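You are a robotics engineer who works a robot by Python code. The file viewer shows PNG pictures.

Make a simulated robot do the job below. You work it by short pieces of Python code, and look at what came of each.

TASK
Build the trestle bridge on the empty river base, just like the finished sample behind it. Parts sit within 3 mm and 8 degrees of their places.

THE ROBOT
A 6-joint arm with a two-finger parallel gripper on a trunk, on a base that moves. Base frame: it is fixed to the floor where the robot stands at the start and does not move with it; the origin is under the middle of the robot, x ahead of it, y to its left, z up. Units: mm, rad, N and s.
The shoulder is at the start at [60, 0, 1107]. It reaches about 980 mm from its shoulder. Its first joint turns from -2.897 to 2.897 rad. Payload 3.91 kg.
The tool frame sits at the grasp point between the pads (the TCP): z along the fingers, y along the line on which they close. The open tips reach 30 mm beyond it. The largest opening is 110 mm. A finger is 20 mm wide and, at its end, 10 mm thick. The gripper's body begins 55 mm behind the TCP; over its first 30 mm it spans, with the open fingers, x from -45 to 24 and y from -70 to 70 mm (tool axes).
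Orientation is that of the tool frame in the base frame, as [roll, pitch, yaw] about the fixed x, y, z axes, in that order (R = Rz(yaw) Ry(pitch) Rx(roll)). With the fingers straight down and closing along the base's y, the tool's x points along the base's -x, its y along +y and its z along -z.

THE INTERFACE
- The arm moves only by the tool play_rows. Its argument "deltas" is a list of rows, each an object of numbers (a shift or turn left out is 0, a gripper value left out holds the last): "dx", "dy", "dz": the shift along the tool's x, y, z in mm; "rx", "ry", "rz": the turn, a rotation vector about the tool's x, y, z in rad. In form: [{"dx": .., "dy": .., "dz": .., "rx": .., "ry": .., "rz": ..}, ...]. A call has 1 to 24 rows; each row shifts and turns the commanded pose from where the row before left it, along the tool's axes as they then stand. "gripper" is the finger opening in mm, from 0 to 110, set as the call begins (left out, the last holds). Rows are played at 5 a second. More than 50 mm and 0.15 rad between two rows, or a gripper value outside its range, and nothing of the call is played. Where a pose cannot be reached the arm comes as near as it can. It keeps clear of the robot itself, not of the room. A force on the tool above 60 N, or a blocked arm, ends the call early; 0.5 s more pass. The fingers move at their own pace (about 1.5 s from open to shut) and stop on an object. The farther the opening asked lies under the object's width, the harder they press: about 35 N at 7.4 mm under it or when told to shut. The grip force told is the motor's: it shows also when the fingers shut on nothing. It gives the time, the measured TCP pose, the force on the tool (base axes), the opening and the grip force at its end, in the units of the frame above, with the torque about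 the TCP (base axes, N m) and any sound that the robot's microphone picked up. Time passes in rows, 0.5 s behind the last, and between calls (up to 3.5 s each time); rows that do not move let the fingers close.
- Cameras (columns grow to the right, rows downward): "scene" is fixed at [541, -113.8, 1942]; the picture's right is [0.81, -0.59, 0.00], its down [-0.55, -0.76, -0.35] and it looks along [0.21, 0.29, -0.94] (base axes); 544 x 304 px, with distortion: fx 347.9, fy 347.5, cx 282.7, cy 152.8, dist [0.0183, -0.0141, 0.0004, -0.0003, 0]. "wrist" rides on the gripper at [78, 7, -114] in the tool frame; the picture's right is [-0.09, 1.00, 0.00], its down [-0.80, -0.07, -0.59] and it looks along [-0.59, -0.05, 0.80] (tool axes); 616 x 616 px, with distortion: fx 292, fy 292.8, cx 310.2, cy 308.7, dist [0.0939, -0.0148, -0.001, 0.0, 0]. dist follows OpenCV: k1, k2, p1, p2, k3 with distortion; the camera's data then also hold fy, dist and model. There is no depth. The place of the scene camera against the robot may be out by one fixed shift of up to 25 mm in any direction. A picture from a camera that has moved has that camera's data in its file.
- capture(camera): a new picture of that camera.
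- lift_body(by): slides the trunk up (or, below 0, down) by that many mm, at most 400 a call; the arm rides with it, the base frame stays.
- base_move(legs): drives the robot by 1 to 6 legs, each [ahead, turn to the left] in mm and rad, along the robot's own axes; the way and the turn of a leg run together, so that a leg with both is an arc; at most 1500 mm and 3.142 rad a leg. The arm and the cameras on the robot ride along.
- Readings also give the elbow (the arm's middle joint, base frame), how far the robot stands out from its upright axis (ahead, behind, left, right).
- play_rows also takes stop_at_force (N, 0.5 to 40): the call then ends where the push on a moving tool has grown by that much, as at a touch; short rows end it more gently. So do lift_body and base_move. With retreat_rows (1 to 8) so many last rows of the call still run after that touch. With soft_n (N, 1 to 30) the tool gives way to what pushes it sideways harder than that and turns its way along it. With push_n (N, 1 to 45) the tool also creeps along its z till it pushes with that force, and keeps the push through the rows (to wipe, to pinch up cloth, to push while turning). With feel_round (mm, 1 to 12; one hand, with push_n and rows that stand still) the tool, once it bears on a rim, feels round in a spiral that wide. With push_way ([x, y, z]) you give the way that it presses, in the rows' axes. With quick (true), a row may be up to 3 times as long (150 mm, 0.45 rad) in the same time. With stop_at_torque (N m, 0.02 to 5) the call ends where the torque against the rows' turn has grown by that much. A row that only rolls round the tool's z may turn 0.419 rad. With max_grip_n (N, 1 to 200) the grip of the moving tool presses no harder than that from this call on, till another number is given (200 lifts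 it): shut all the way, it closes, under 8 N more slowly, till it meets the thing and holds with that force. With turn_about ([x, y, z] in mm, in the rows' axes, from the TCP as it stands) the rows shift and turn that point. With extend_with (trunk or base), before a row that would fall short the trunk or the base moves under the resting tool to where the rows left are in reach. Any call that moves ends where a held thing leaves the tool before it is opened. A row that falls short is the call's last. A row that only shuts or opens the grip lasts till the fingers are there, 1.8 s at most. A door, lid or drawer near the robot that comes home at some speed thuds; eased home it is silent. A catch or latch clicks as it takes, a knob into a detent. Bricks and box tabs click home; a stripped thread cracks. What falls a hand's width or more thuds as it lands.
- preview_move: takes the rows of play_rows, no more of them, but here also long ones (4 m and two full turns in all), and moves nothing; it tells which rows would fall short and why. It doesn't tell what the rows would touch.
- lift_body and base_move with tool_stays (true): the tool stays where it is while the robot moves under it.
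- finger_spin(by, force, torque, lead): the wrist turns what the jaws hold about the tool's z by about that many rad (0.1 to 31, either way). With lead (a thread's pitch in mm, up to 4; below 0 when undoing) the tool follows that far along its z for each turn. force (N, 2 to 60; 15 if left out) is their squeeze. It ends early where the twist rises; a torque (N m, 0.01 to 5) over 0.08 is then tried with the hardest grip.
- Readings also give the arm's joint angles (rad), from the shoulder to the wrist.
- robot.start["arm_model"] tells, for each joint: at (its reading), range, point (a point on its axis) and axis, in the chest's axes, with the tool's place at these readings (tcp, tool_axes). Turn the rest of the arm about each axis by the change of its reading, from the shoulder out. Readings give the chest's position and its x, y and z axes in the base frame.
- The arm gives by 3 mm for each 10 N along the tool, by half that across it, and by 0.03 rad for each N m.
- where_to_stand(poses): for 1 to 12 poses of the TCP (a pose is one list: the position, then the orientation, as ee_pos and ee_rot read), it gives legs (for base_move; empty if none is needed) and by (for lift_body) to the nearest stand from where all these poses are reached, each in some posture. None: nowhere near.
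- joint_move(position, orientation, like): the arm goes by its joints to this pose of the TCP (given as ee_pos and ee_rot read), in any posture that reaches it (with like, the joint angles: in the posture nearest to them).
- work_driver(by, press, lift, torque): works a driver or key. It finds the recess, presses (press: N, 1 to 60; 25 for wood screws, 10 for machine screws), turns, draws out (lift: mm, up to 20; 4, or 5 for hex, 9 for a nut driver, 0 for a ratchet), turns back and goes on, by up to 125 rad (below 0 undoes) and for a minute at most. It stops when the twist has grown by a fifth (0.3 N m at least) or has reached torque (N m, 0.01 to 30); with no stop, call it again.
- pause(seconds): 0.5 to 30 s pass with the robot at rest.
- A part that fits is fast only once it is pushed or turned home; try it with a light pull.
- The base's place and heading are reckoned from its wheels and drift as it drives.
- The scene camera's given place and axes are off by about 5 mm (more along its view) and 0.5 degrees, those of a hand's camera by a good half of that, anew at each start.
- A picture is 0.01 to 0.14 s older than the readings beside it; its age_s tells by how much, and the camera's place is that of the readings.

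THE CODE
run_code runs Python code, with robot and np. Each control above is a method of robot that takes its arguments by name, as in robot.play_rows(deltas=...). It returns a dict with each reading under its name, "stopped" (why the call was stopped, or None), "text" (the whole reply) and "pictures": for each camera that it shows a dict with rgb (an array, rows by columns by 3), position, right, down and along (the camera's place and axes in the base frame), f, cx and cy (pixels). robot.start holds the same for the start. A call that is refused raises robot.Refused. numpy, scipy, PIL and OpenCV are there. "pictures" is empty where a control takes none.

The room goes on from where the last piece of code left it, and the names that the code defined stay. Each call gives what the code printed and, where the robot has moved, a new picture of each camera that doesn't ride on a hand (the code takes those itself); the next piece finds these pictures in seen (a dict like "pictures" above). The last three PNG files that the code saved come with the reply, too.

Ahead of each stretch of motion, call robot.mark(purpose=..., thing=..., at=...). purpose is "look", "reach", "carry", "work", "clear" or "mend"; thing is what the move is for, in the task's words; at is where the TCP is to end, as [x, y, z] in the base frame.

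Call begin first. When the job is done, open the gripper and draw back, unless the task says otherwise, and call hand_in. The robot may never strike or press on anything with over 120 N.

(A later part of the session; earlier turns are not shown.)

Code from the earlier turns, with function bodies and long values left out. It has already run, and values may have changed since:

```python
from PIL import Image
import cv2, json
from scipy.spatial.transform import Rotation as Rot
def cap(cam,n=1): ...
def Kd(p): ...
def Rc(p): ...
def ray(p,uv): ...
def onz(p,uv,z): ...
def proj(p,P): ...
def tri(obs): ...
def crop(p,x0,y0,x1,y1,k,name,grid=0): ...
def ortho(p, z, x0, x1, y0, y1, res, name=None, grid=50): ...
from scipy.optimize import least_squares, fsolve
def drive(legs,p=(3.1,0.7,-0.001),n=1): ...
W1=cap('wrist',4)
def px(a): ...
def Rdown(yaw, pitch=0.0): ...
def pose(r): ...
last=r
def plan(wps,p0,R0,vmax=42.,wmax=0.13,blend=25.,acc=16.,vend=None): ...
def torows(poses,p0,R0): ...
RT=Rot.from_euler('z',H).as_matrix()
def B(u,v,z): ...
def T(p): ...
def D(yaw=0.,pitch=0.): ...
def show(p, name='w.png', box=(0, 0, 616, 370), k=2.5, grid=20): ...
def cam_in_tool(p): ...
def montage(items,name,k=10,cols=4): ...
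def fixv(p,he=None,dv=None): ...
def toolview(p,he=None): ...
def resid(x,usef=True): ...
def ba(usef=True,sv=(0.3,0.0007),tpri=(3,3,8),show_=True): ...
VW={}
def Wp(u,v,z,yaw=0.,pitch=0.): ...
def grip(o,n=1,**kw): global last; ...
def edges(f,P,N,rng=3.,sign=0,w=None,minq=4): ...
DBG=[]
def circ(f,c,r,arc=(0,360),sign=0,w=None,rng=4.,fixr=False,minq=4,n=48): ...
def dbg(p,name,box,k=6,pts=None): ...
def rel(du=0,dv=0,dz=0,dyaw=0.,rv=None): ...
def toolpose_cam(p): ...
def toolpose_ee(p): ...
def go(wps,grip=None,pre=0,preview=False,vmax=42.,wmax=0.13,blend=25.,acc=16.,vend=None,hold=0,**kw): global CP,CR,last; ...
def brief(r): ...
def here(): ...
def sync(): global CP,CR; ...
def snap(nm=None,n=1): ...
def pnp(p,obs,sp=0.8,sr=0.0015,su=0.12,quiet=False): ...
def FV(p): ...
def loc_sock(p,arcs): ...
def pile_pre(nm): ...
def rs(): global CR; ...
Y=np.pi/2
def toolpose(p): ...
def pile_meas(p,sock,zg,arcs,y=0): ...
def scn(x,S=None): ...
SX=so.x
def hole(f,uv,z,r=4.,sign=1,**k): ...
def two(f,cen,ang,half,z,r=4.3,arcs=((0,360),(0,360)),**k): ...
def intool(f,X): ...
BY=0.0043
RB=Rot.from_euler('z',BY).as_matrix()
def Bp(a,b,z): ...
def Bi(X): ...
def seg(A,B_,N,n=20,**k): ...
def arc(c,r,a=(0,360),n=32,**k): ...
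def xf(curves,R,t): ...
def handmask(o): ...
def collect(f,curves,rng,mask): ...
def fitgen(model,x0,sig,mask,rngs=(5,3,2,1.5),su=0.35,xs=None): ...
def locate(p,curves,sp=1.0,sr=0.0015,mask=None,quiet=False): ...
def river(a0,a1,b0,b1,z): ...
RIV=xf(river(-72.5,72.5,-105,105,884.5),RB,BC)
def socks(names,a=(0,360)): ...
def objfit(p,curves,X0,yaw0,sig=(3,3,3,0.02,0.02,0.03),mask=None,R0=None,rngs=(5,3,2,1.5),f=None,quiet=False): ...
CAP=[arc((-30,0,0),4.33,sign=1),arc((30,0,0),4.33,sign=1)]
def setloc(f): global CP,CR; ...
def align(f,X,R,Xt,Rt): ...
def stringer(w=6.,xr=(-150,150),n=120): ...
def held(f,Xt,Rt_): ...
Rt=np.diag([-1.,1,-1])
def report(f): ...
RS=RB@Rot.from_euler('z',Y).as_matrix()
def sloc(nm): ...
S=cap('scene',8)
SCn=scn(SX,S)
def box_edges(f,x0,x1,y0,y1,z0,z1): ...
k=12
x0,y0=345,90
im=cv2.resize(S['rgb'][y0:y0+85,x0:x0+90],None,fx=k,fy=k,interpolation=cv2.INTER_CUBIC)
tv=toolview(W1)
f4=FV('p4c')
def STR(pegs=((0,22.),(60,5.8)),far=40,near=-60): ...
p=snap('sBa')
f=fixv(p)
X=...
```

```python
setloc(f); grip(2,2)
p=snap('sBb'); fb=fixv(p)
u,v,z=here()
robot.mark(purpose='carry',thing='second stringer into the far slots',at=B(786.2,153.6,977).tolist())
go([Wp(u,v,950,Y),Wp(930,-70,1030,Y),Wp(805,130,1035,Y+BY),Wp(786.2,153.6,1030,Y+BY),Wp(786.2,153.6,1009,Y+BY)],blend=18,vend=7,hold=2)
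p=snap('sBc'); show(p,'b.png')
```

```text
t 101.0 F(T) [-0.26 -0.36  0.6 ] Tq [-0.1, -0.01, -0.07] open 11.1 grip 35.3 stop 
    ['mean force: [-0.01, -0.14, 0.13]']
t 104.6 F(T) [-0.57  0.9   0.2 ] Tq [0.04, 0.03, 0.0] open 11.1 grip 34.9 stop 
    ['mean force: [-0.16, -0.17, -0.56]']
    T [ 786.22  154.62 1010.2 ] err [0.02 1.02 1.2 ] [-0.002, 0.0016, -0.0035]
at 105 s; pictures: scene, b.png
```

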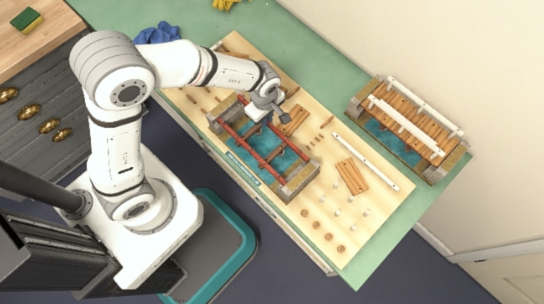

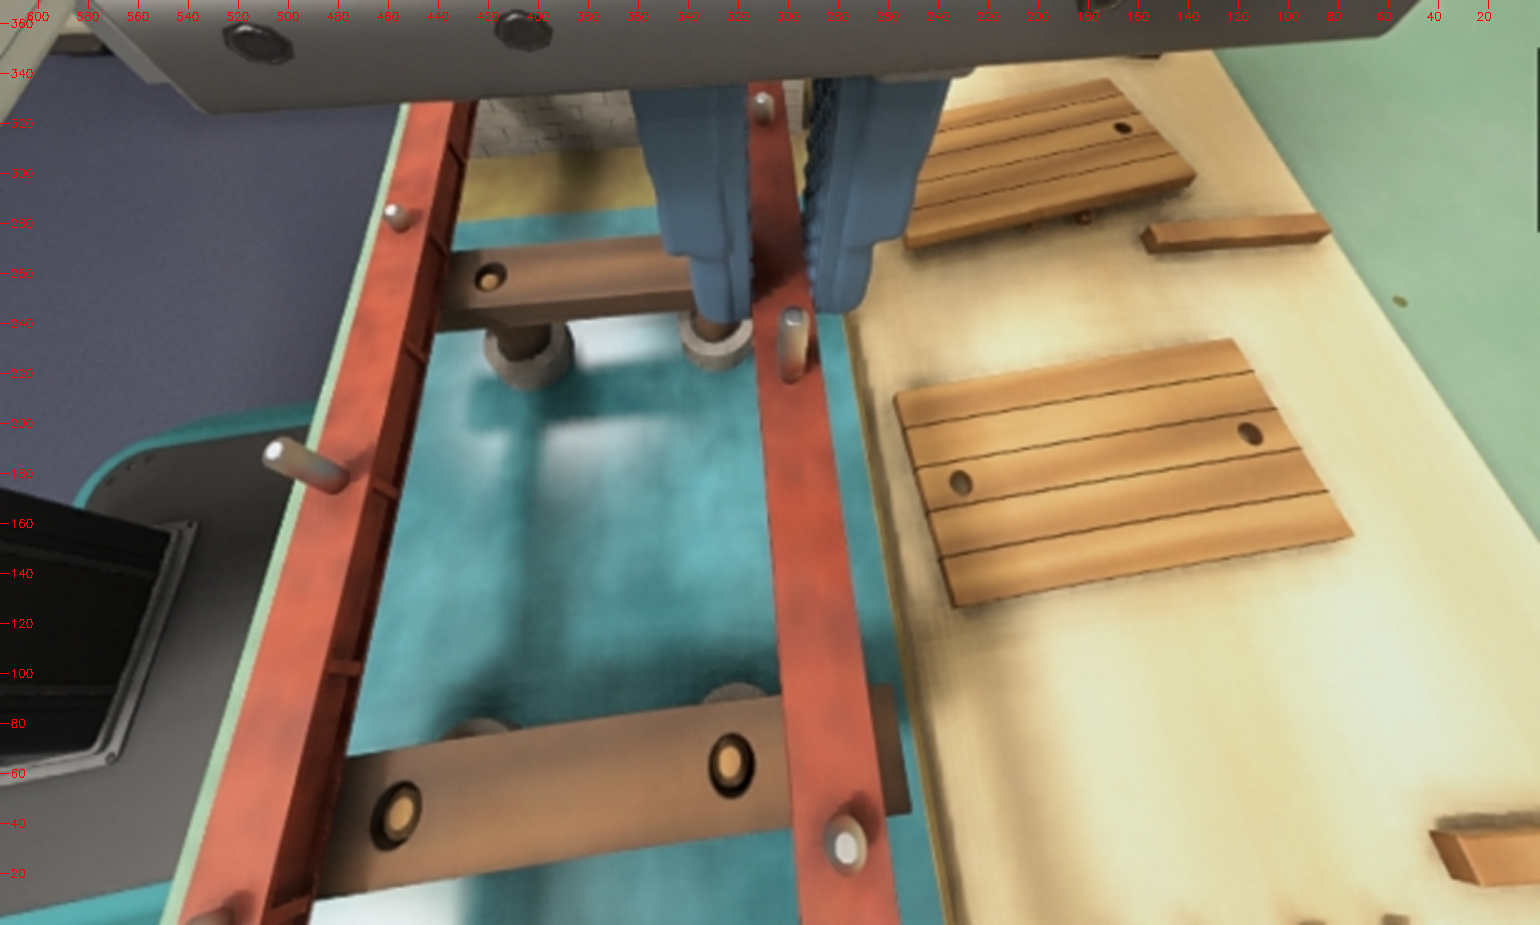

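```python
for vn in('sAc','sAd','sAe'):
    print(vn,Bi(circ(FV(vn),Bp(30,52,938.2),4.33,sign=1,fixr=True,rng=2)))
p=VW['sBc']; DBG.clear()
m=handmask(11); cv2.fillConvexPoly(m,np.array([(320,340),(296,340),(250,0),(300,0)],np.int32),1)
CAPS=xf(CAP,RB,Bp(0.5,-52.1,938.1))+xf(CAP,RB,Bp(0.2,52.2,938.2))
LMs=RIV[1:2]+RIV[3:]+socks(['FL'],(190,350))+CAPS
f=locate(p,LMs,mask=m)
g=toolview(p); cs=STR(pegs=((0,22.),(60,5.8),(-60,5.8)),far=0,near=-55)
pr=Rt.T@fb['tR'].T@Rot.from_euler('z',Y+0.005).as_matrix(); print('expected',Rot.from_matrix(pr).as_rotvec().tolist())
for vn in('sBb','sBc'):
    X_,R_=objfit(VW[vn],cs,[23.5,0.3,20.5],0,sig=(2,2,1,.003,.004,.02),R0=Rt@pr,mask=handmask(11),rngs=(3,2,1.5,1.5),f=toolview(VW[vn]),quiet=True)
    print(vn,X_,np.round(Rot.from_matrix(Rt.T@R_).as_rotvec(),4).tolist())
    if vn=='sBb': DBG[:]=DBG[:-5]
HX,HR=X_,R_; X,R=report(f)
print('first stringer',Bi(objfit(p,[arc((x,0,h),1.4,n=16,sign=-1,minq=2) for x,h in((0,22.),(60,5.8))],Bp(-45.8,0,956.4),Y+BY,sig=(1,1,.5,.001,.001,.001),rngs=(3,2,1.5))[0]))
dbg(p,'a.png',(200,0,560,345),3.6)
```

```text
sAc [ 30.65  52.01 938.2 ]
sAd [ 30.78  52.11 938.2 ]
sAe [ 30.75  52.11 938.2 ]
loc [ 0.21  0.67  0.05 -1.48  3.15  0.55] sd [0.11 0.08 0.09 0.81 0.92 0.54] (158, 0.14, 0.85) tp [ 786.75  154.95 1009.83]
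expected [-0.0022965030984076398, -0.002714487378186482, 0.003996550758687406]
sBb [23.43  0.03 19.35] [0.0028, -0.0008, 0.0017]
sBc [23.51  0.26 21.16] [-0.0057, -0.0037, 0.0004]
held at [ 46.15   1.44 988.75] rpy [-0.0007, -0.0004, 1.5684]
obj [693.52 129.56 957.16] rpy [-0.0001, -0.0002, 1.5748] sd [0.18 0.14 0.3  0.94 1.   0.93] (32, 0.18, 0.81)
first stringer [-46.76   0.04 957.16]
at 105 s; pictures: a.png
```

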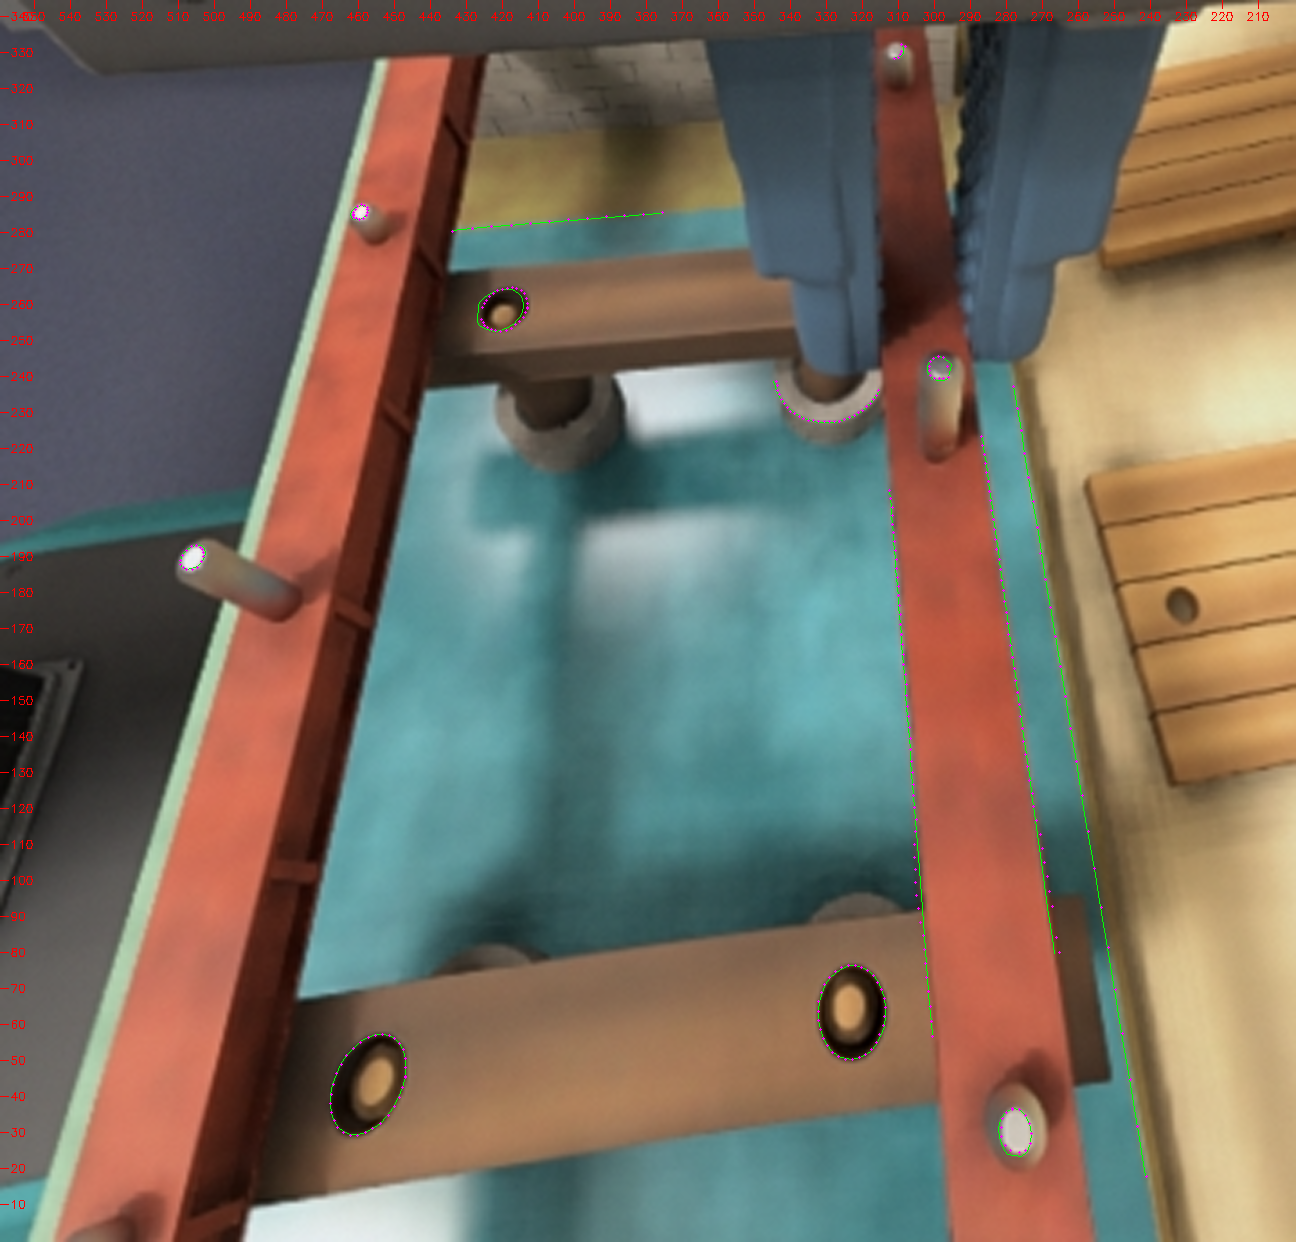

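```python
CAPS=xf(CAP,RB,Bp(0.5,-52.1,938.1))+xf(CAP,RB,Bp(0.75,52.1,938.2)); LMs=RIV[1:2]+RIV[3:]+socks(['FL'],(190,350))+CAPS
f=locate(p,LMs,mask=m); X,R=report(f); setloc(f)
w=align(f,X,R,Bp(46,0,985),RS)
go([w],vmax=4,acc=4,wmax=0.01,stop_at_force=4,hold=2)
p=snap('sBd'); f=locate(p,LMs,mask=m); X,R=report(f); DBG.clear()
```

```text
loc [ 0.11  0.66  0.03 -1.25  2.57  0.96] sd [0.1  0.08 0.08 0.82 0.91 0.49] (161, 0.15, 0.95) tp [ 786.65  154.94 1009.8 ]
held at [ 46.07   1.44 988.72] rpy [-0.0013, -0.0006, 1.5688]
t 105.5 F(T) [ 0.49  0.53 -1.  ] Tq [0.02, -0.01, 0.0] open 11.1 grip 34.7 stop 
    ['mean force: [-0.08, -0.47, -0.79]']
    T [ 787.11  151.95 1005.3 ] err [ 0.54 -1.57 -0.77] [0.0028, -0.003, 0.0059]
loc [-0.86  0.82  0.61 -1.42  2.38  0.66] sd [0.1  0.07 0.08 0.81 0.9  0.49] (156, 0.15, 0.96) tp [ 786.38  153.33 1005.3 ]
held at [ 45.97  -0.15 984.19] rpy [-0.0001, -0.0019, 1.5776]
at 106 s; pictures: scene
```

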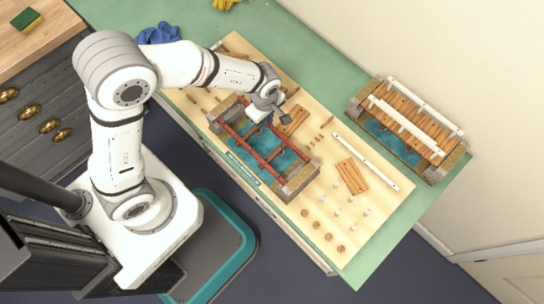

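```python
setloc(f)
w1=rel(0.1,0.15,-3,-0.006); w2=(w1[0]+[0,0,-27.5],w1[1])
go([w1,w2],vmax=4,blend=2,acc=4,stop_at_force=7,hold=1)
p=snap('sBe'); DBG.clear(); f=locate(p,LMs,mask=m); X,R=report(f)
X_,R_=objfit(p,cs,HX,0,sig=(2,2,1,.003,.01,.02),R0=HR,mask=handmask(11),rngs=(3,2,1.5,1.5),f=toolview(p),quiet=True); print(X_,np.round(Rot.from_matrix(Rt.T@R_).as_rotvec(),4).tolist())
dbg(p,'a.png',(0,0,616,370),2.5)
```

```text
t 107.9 F(T) [-0.49  0.08  0.9 ] Tq [0.09, 0.02, 0.01] open 11.1 grip 34.4 stop stopped in row 10: the force on the tool changed by as much as was ask
    T [786.86 152.9  978.2 ] err [ 0.37 -0.58  0.  ] [-0.0011, -0.002, -0.0049]
loc [-1.11  0.03  0.77 -0.84  2.    2.57] sd [0.07 0.05 0.08 0.75 0.88 0.5 ] (133, 0.16, 0.9) tp [786.64 152.82 979.36]
held at [ 46.04  -0.68 958.27] rpy [-0.0001, -0.0008, 1.5696]
[23.49  0.21 21.12] [-0.0044, -0.0019, -0.0038]
at 108 s; pictures: scene, a.png
```

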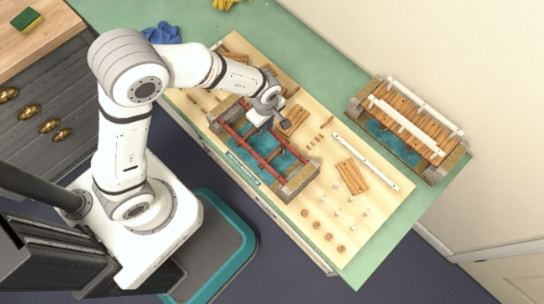

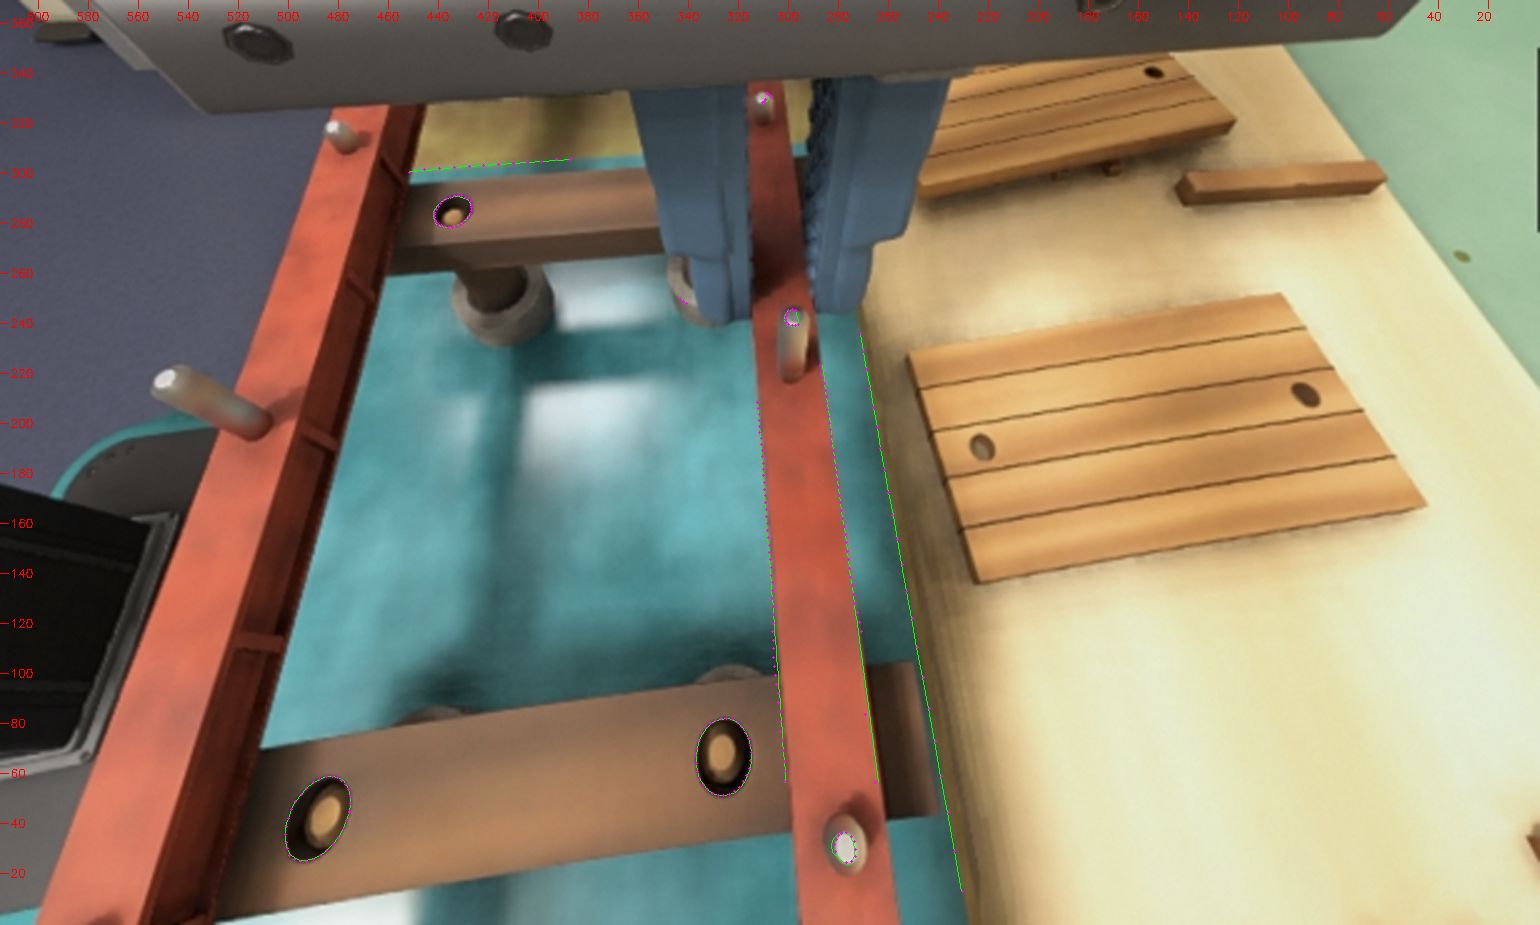

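```python
setloc(f); u,v,z=here()
def pl_target(c,ang,z,off=8.): return Wp(c[0]+off*np.cos(ang),c[1]+off*np.sin(ang),z,ang)
grip(26)
c4=(887.4,136.9); a4=0.091
robot.mark(purpose='reach',thing='first deck plank',at=pl_target(c4,a4,903)[0].tolist())
go([Wp(u,v,1020,Y),Wp(850,145,1030,0.8),pl_target(c4,a4,975),pl_target(c4,a4,909)],blend=18,vend=8,hold=1,grip=26) if 0 else None
go([Wp(u,v,1016,Y),Wp(815,150,1028,Y-0.35),Wp(880,140,1000,a4+0.25),pl_target(c4,a4,965),pl_target(c4,a4,910)],grip=74,blend=18,vend=8,hold=1)
p=snap('P4a'); show(p,'a.png')
```

```text
t 108.7 F(T) [-0.1   0.02 -0.1 ] Tq [-0.03, -0.02, -0.01] open 26.0 grip 0.1 stop 
    ['mean force: [-0.3, 0.03, 0.04]']
t 112.5 F(T) [-0.04  0.41  0.2 ] Tq [-0.02, -0.01, 0.0] open 73.7 grip 0.0 stop 
    T [896.59 137.44 909.7 ] err [ 1.23 -0.19 -0.3 ] [-0.0022, -0.0042, 0.0006]
at 113 s; pictures: scene, a.png
```

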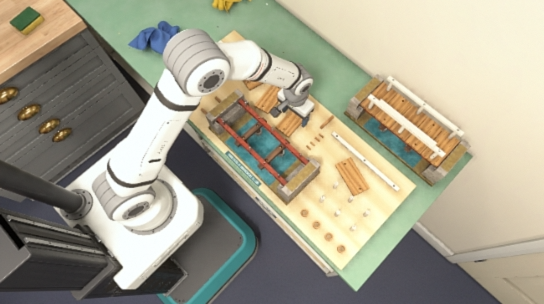

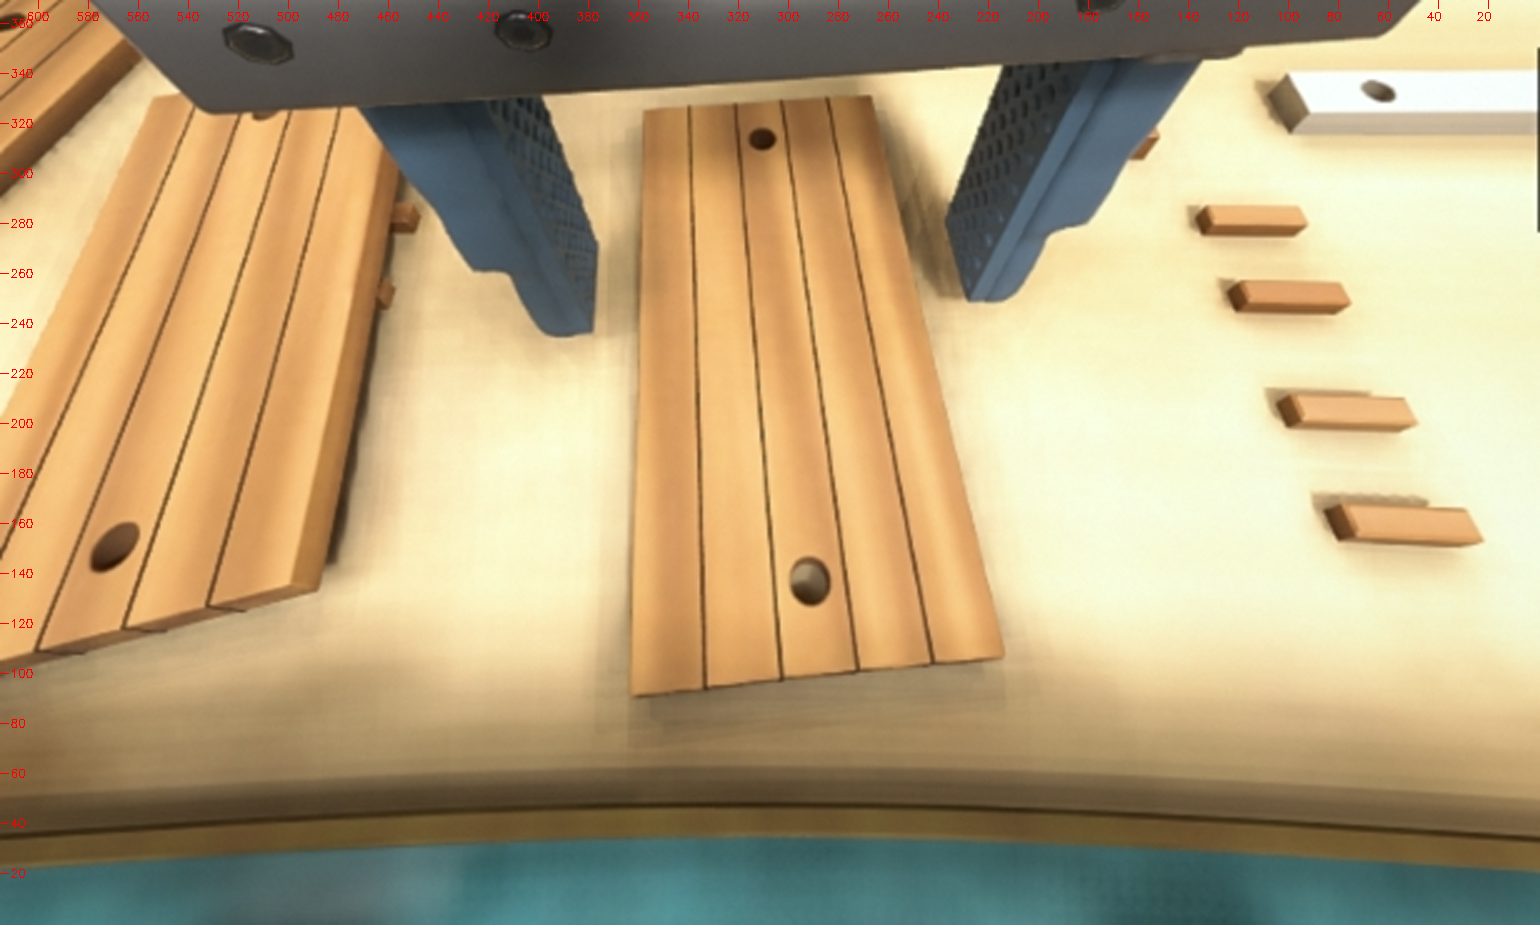

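```python
p=VW['P4a']; f=fixv(p); DBG.clear()
def PL(L=58.,Wd=29.,sides=(1,1,1,1),holes=(1,1)):
    c=[arc((s*46,0,0),3.3,sign=1) for s,h in zip((-1,1),holes) if h]
    e=[seg((-L+2,-Wd,0),(L-2,-Wd,0),(0,-1,0),40),seg((-L+2,Wd,0),(L-2,Wd,0),(0,1,0),40),seg((-L,-Wd+2,0),(-L,Wd-2,0),(-1,0,0),24),seg((L,-Wd+2,0),(L,Wd-2,0),(1,0,0),24)]
    return c+[x for x,s in zip(e,sides) if s]
X,R=objfit(p,PL(sides=(0,0,0,0)),[887.4,136.9,878],a4,sig=(3,3,2,.002,.002,.02),rngs=(6,3,2,1.5))
x,sd,q=fitgen(lambda x:(f,xf(PL(x[0],x[1],holes=(0,0)),R,X)),[58,29],[2,2],handmask(74)); print(x,q,intool(f,X))
PLL,PLW=x
print(onz(f,[(569.5,150.5),(499,135.5),(553,330.5)],880))
X3,R3=objfit(p,PL(PLL,PLW),[893,251,880],0.16,sig=(4,4,3,.1,.03,.05),rngs=(8,6,4,3,2,1.5))
dbg(p,'a.png',(200,70,616,345),3.7)
```

```text
obj [887.29 136.42 877.94] rpy [-0.0001, 0.0008, 0.0927] sd [0.05 0.04 0.17 2.   1.97 0.86] (64, 0.12, 0.95)
[57.78 29.06] (118, 0.26, 0.77) [ 8.88  0.15 31.1 ]
[[847.92 244.16 880.  ]
 [841.79 214.75 880.  ]
 [942.78 285.02 880.  ]]
obj [892.51 248.58 883.87] rpy [-0.1339, 0.0206, 0.1741] sd [0.09 0.39 0.56 4.88 3.02 2.26] (94, 0.07, 0.99)
at 113 s; pictures: a.png
```

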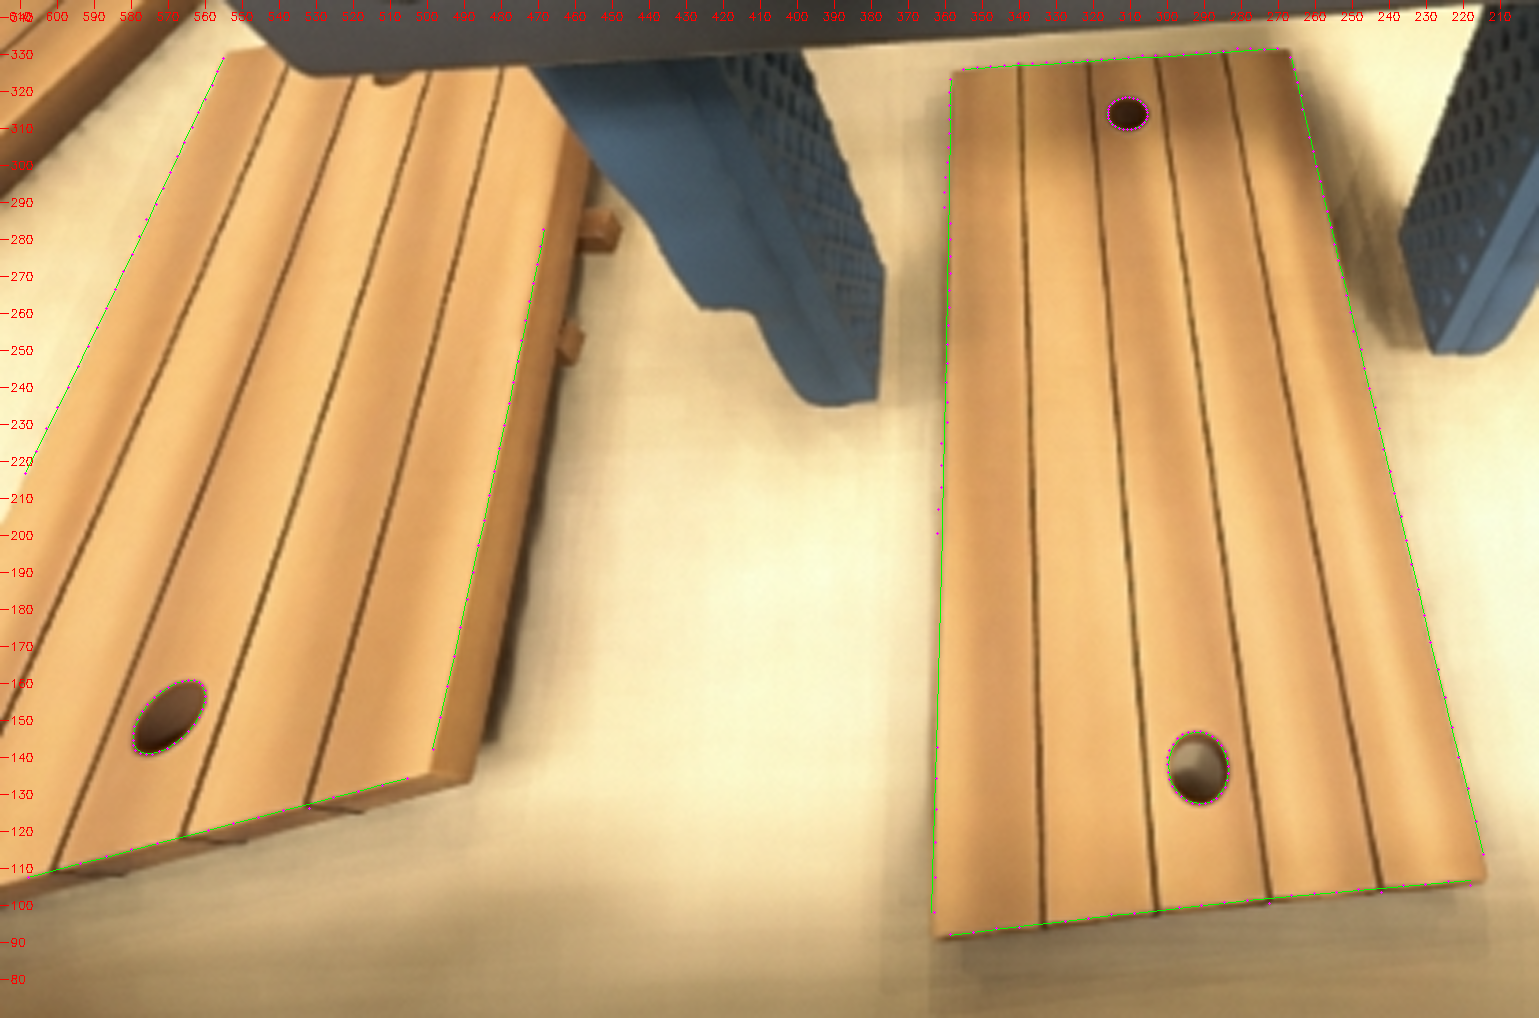

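```python
setloc(f)
go([rel(0,0.1,-6.2)],vmax=4,acc=4,hold=1)
grip(50,1)
p=snap('P4b'); g=toolview(p); DBG.clear()
def plank_in_hand(p,X0=(9,0,25),R0=None,sig=(3,2,2,.02,.02,.02),sides=(1,1,1,1),rngs=(6,3,2,1.5)):
    X_,R_=objfit(p,PL(PLL,PLW,sides),X0,0,sig=sig,R0=Rt if R0 is None else R0,rngs=rngs,f=toolview(p)); print('   in hand',X_,np.round(Rot.from_matrix(Rt.T@R_).as_rotvec(),4).tolist()); return X_,R_
HX,HR=plank_in_hand(p); dbg(p,'a.png',(180,70,420,345),3.5)
assert 55<last['opening']<59 and last['grasp_force']>10
u,v,z=here(); tg=Bp(HX[0],-60,0)
robot.mark(purpose='carry',thing='first deck plank onto the short pegs',at=B(tg[0],tg[1],988).tolist())
go([Wp(u,v,1000,a4),Wp(850,115,1030,0.06),Wp(tg[0]+10,tg[1],1030,BY),Wp(tg[0],tg[1],1020,BY),Wp(tg[0],tg[1],1001,BY)],blend=16,vend=7,hold=2)
p=snap('P4c'); show(p,'b.png')
```

```text
t 113.4 F(T) [-0.17  0.23 -0.5 ] Tq [-0.01, -0.01, 0.0] open 73.7 grip 0.0 stop 
    T [896.49 137.45 903.4 ] err [0.49 0.2  0.52] [0.0001, 0.0001, 0.0006]
t 114.7 F(T) [-0.25  0.34  1.9 ] Tq [0.02, 0.09, -0.02] open 57.1 grip 34.7 stop 
    ['mean force: [-0.14, -0.06, 0.21]']
obj [ 9.17  0.13 26.29] rpy [3.1394, -0.0001, 3.1386] sd [0.02 0.04 0.11 6.63 2.01 0.56] (134, 0.11, 0.9)
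   in hand [ 9.17  0.13 26.29] [-0.0022, 0.0001, 0.003]
t 116.5 F(T) [-0.07  0.82 -1.1 ] Tq [-0.03, 0.05, -0.02] open 50.2 grip 0.1 stop stopped in row 7: the held thing left the tool; the commanded pose is 
    T [ 833.27  102.87 1030.3 ] err [0. 0. 0.] [0.0, 0.0, 0.0]
at 117 s; pictures: scene, a.png, b.png
```

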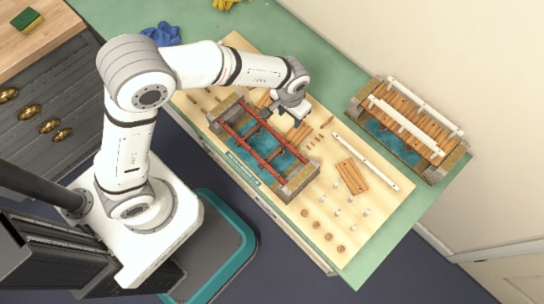

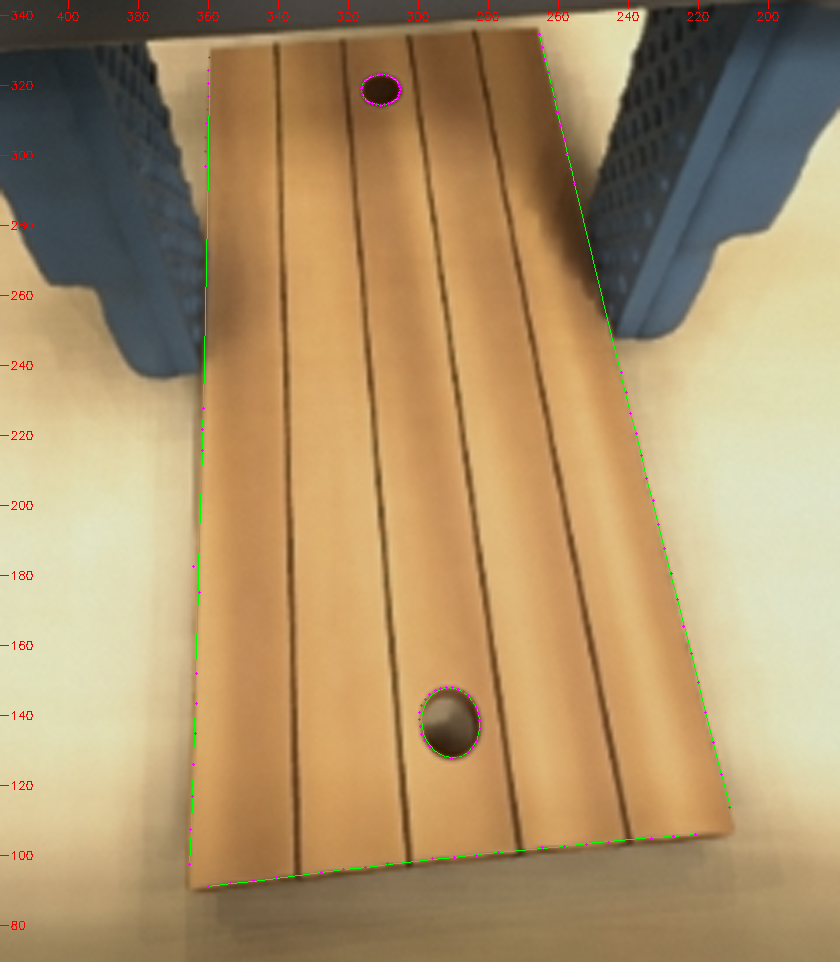

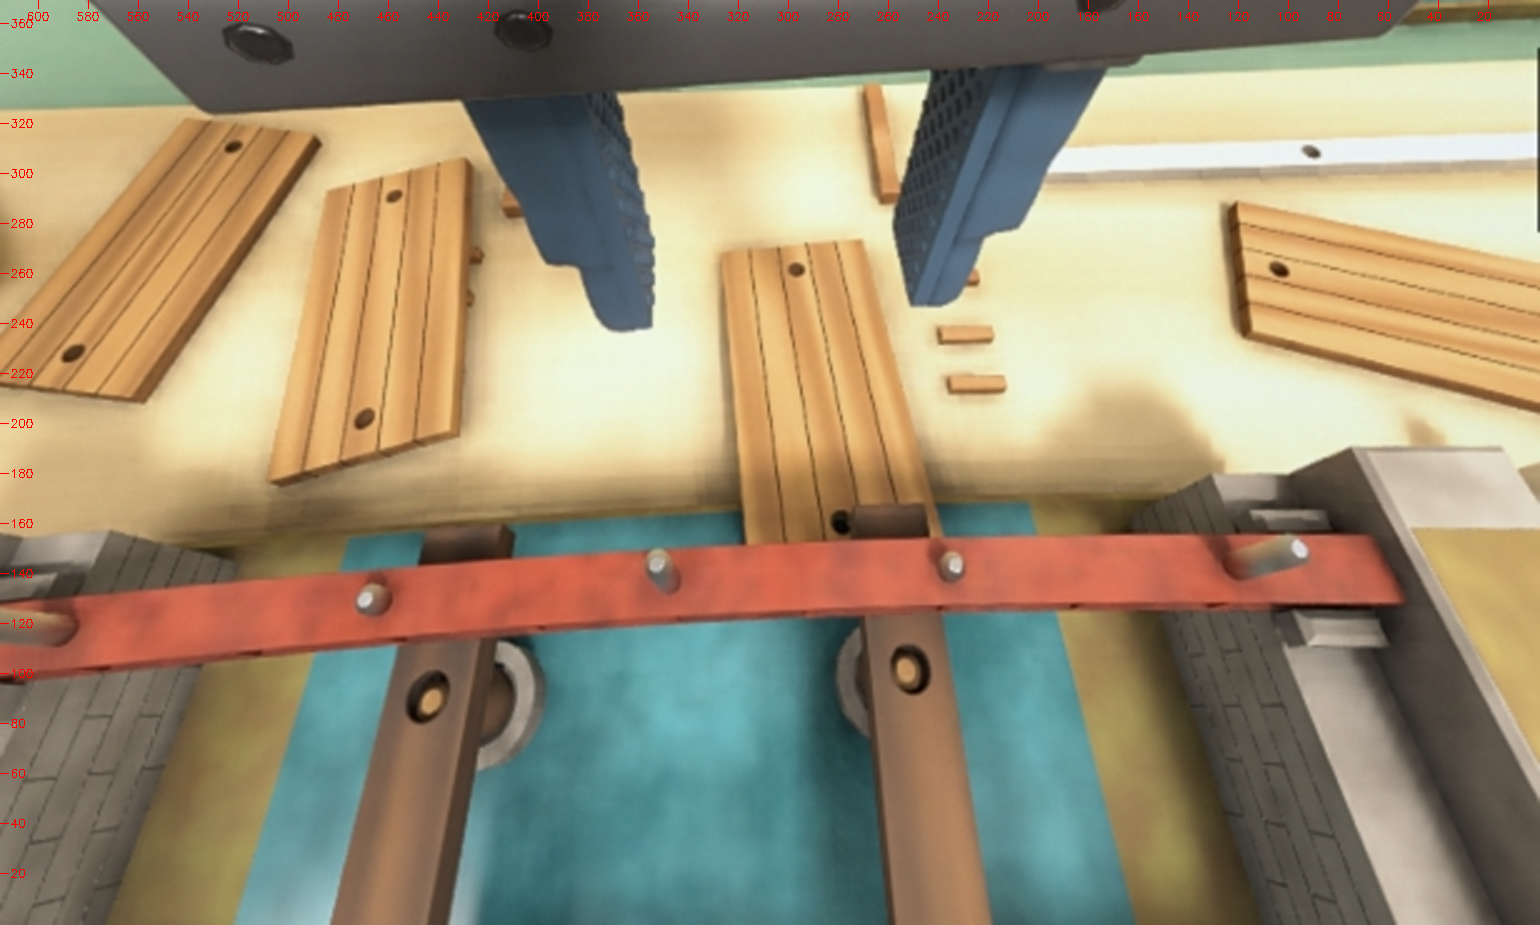

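```python
print(last['text'])
p=VW['P4c']; DBG.clear()
f=locate(p,RIV[:2]+RIV[3:]+CAPS)
print(onz(f,[(296.7,261.5)],879),onz(f,[(279,160.5)],890))
X,R=objfit(p,PL(PLL,PLW,(1,1,0,1),(0,1)),[855,105,885],0.05,sig=(10,10,5,.05,.15,.15),rngs=(12,8,6,4,3,2,1.5),R0=Rot.from_euler('xyz',[0,0.13,0.05]).as_matrix())
dbg(p,'a.png',(200,110,380,300),6)
```

```text
clock: 116.5
ee_pos: [806.7, 232.7, 1030.3]
ee_rot: [3.135, 0.001, -2.931]
wrist_force: [-0.2, 0.8, -1.1]
wrist_torque: [-0.03, 0.05, -0.02]
opening: 50.2
grasp_force: 0.1
joint angles: [0.269, 0.368, 0.0, 1.969, 0.009, 0.801, -0.293]
elbow: [512.1, 256.5, 1466.4]
joints allow a turn about the tool's z of: [3.316, -2.618]
trunk travel left (down, up): [-532.0, 78.0]
robot x, y, heading: [278.8, 256.4, 0.192]
stands out: [572.0, 260.0, 270.0, 263.0]
chest position: [276.3, 256.7, 1107.0]
chest axes: [[0.9818, 0.1899, -0.0017], [-0.1899, 0.9818, -0.0002], [0.0016, 0.0005, 1.0]]
stopped in row 7: the held thing left the tool; the commanded pose is now the measured one
loc [ 1.52  1.5  -0.6  -2.45 -0.04 -0.72] sd [0.1  0.1  0.1  0.68 0.85 0.49] (121, 0.14, 0.95) tp [ 834.97  104.32 1030.2 ]
[898.35  92.65 879.  ] [807.75  85.18 890.  ]
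obj [902.29 111.73 892.97] rpy [-0.0734, 1.0858, -0.0283] sd [ 2.56  1.76  4.63 21.11 12.34 32.6 ] (49, 0.21, 0.78)
at 117 s; pictures: a.png
```

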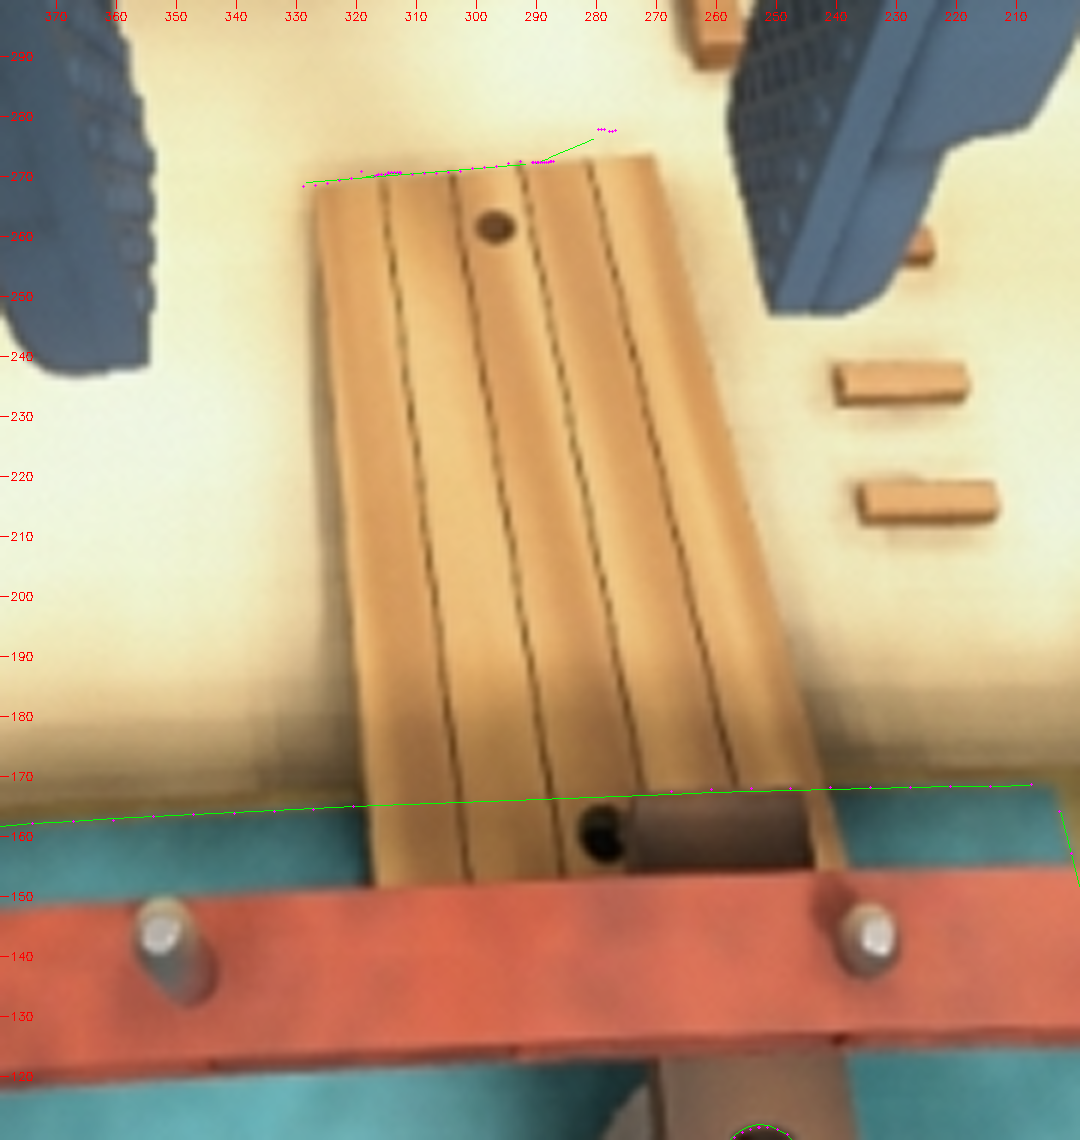

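```python
DBG.clear()
def plank_pts(f,obs,x0):
    def fn(x):
        R=Rot.from_euler('xyz',x[3:]).as_matrix(); return np.concatenate([proj(f,x[:3]+R@np.array(P,float))-uv for P,uv in obs])
    so=least_squares(fn,x0,x_scale=[1,1,1,.01,.01,.01]); print('pts',so.x[:3],so.x[3:].round(3).tolist(),so.fun); return so.x[:3],Rot.from_euler('xyz',so.x[3:]).as_matrix()
X,R=plank_pts(f,[((46,0,0),(296.7,261.5)),((-46,0,0),(278.5,160.3)),((57.8,29,0),(327,268)),((57.8,-29,0),(270.3,273.5))],[853,89,886,0,0.14,0.08])
cs=[arc((46,0,0),3.3,sign=1),arc((-46,0,0),3.3,(30,200),sign=1),seg((-40,-29,0),(56,-29,0),(0,-1,0),40),seg((-48,29,0),(56,29,0),(0,1,0),40),seg((57.8,-27,0),(57.8,27,0),(1,0,0),24)]
X,R=objfit(p,cs,X,0,sig=(3,3,3,.01,.05,.05),rngs=(3,2,1.5),R0=R)
XD,RD=X,R
print('far end bottom',X+R@[57.8,0,-7],'near end bottom',X+R@[-57.8,0,-7])
X3,R3=objfit(p,PL(PLL,PLW),X3,0,R0=R3,sig=(4,4,3,.1,.03,.05),rngs=(6,4,3,2,1.5))
X2,R2=objfit(p,PL(PLL,PLW),[922,342,878],-0.19,sig=(4,4,2,.01,.01,.05),rngs=(8,6,4,3,2,1.5))
for b in(-120,-60,0,60): print(b,Bi(circ(f,Bp(46,b,956.6+(22 if b%120==0 else 5.8)),1.4,sign=-1,minq=2,rng=3,n=20)))
dbg(p,'a.png',(60,100,616,345),2.8)
```

```text
pts [851.8   89.12 888.67] [0.011, 0.161, 0.082] [ 0.05 -0.12 -0.01  0.01 -0.    0.05 -0.04  0.05]
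obj [852.46  89.11 887.32] rpy [0.0134, 0.1458, 0.0826] sd [0.12 0.04 0.4  6.24 3.51 1.5 ] (162, 0.1, 0.94)
far end bottom [908.44  93.84 871.99] near end bottom [794.45  84.4  888.79]
obj [892.09 249.26 883.74] rpy [-0.1253, 0.0241, 0.1752] sd [0.24 0.3  0.57 4.21 2.84 1.67] (175, 0.1, 0.99)
obj [918.3  332.01 885.63] rpy [0.0805, 0.0166, -0.1713] sd [0.32 0.51 0.59 2.66 5.22 4.26] (126, 0.12, 0.87)
-120 [  46.22 -121.58  978.6 ]
-60 [ 46.75 -60.49 962.4 ]
0 [ 46.79  -0.29 978.6 ]
60 [ 46.01  60.03 962.4 ]
at 117 s; pictures: a.png
```

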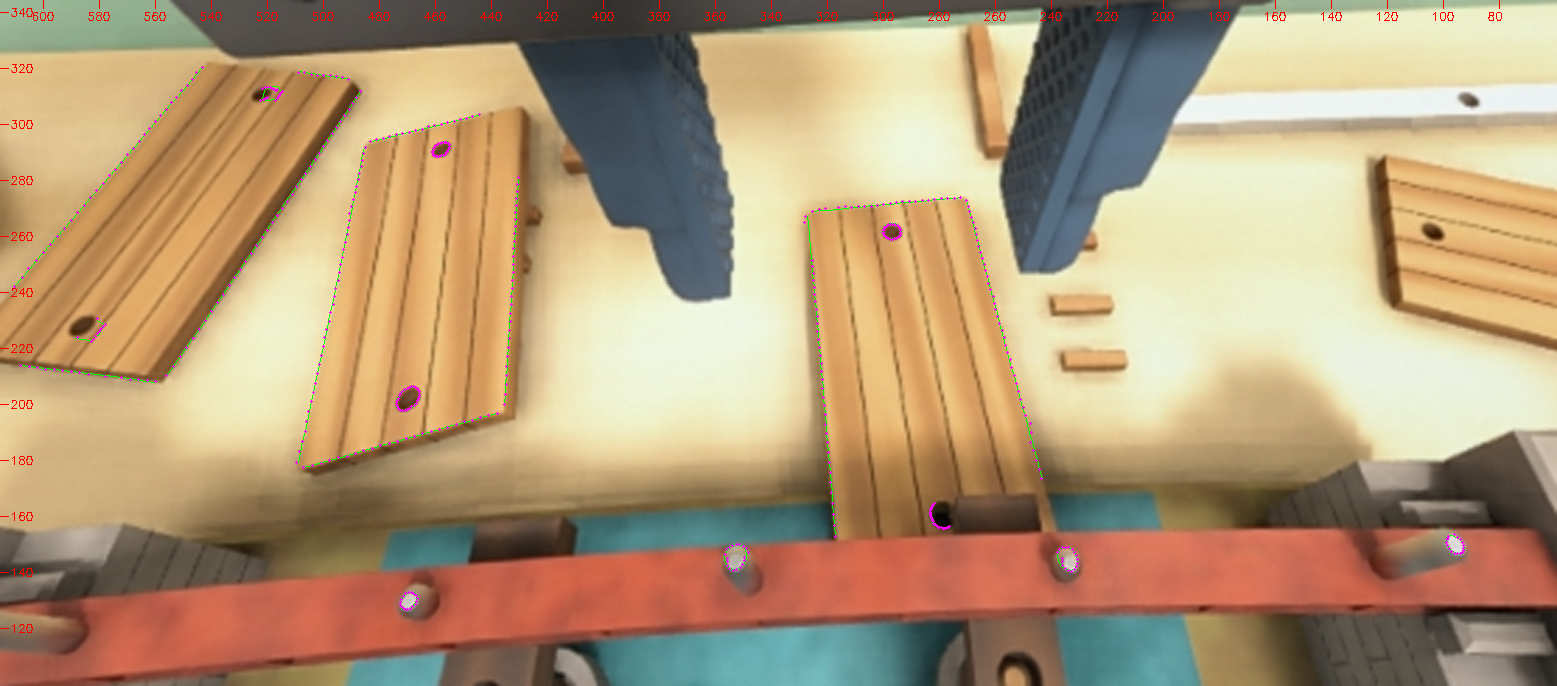

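```python
setloc(f)
RG=Rot.from_euler('xyz',[0,0.143,0.083]).as_matrix()@Rt
pg=np.array([852.4,89.1,886.7])-RG@[0,0,19.5]
robot.mark(purpose='mend',thing='the deck plank that slipped',at=B(*pg).tolist())
go([(B(*(pg-RG@[0,0,85])),RT@RG),(B(*pg),RT@RG)],grip=70,blend=16,vend=6,hold=2)
p=snap('P4d'); DBG.clear()
HX,HR=plank_in_hand(p,(0,0,19.5),sides=(1,1,1,0)); dbg(p,'a.png',(0,0,616,370),2.5)
```

```text
t 118.8 F(T) [-0.26 -0.36 -0.2 ] Tq [0.0, 0.04, 0.03] open 70.4 grip 0.0 stop 
    ['mean force: [0.11, 0.04, -0.15]']
    T [853.69  90.61 908.5 ] err [-1.48  1.28  2.5 ] [0.0055, -0.0116, -0.001]
obj [ 0.65 -0.07 21.8 ] rpy [3.1278, -0.0179, 3.1414] sd [ 0.09  0.09  0.17 14.4   4.27  1.01] (77, 0.14, 0.82)
   in hand [ 0.65 -0.07 21.8 ] [-0.0138, 0.0179, 0.0003]
at 119 s; pictures: scene, a.png
```

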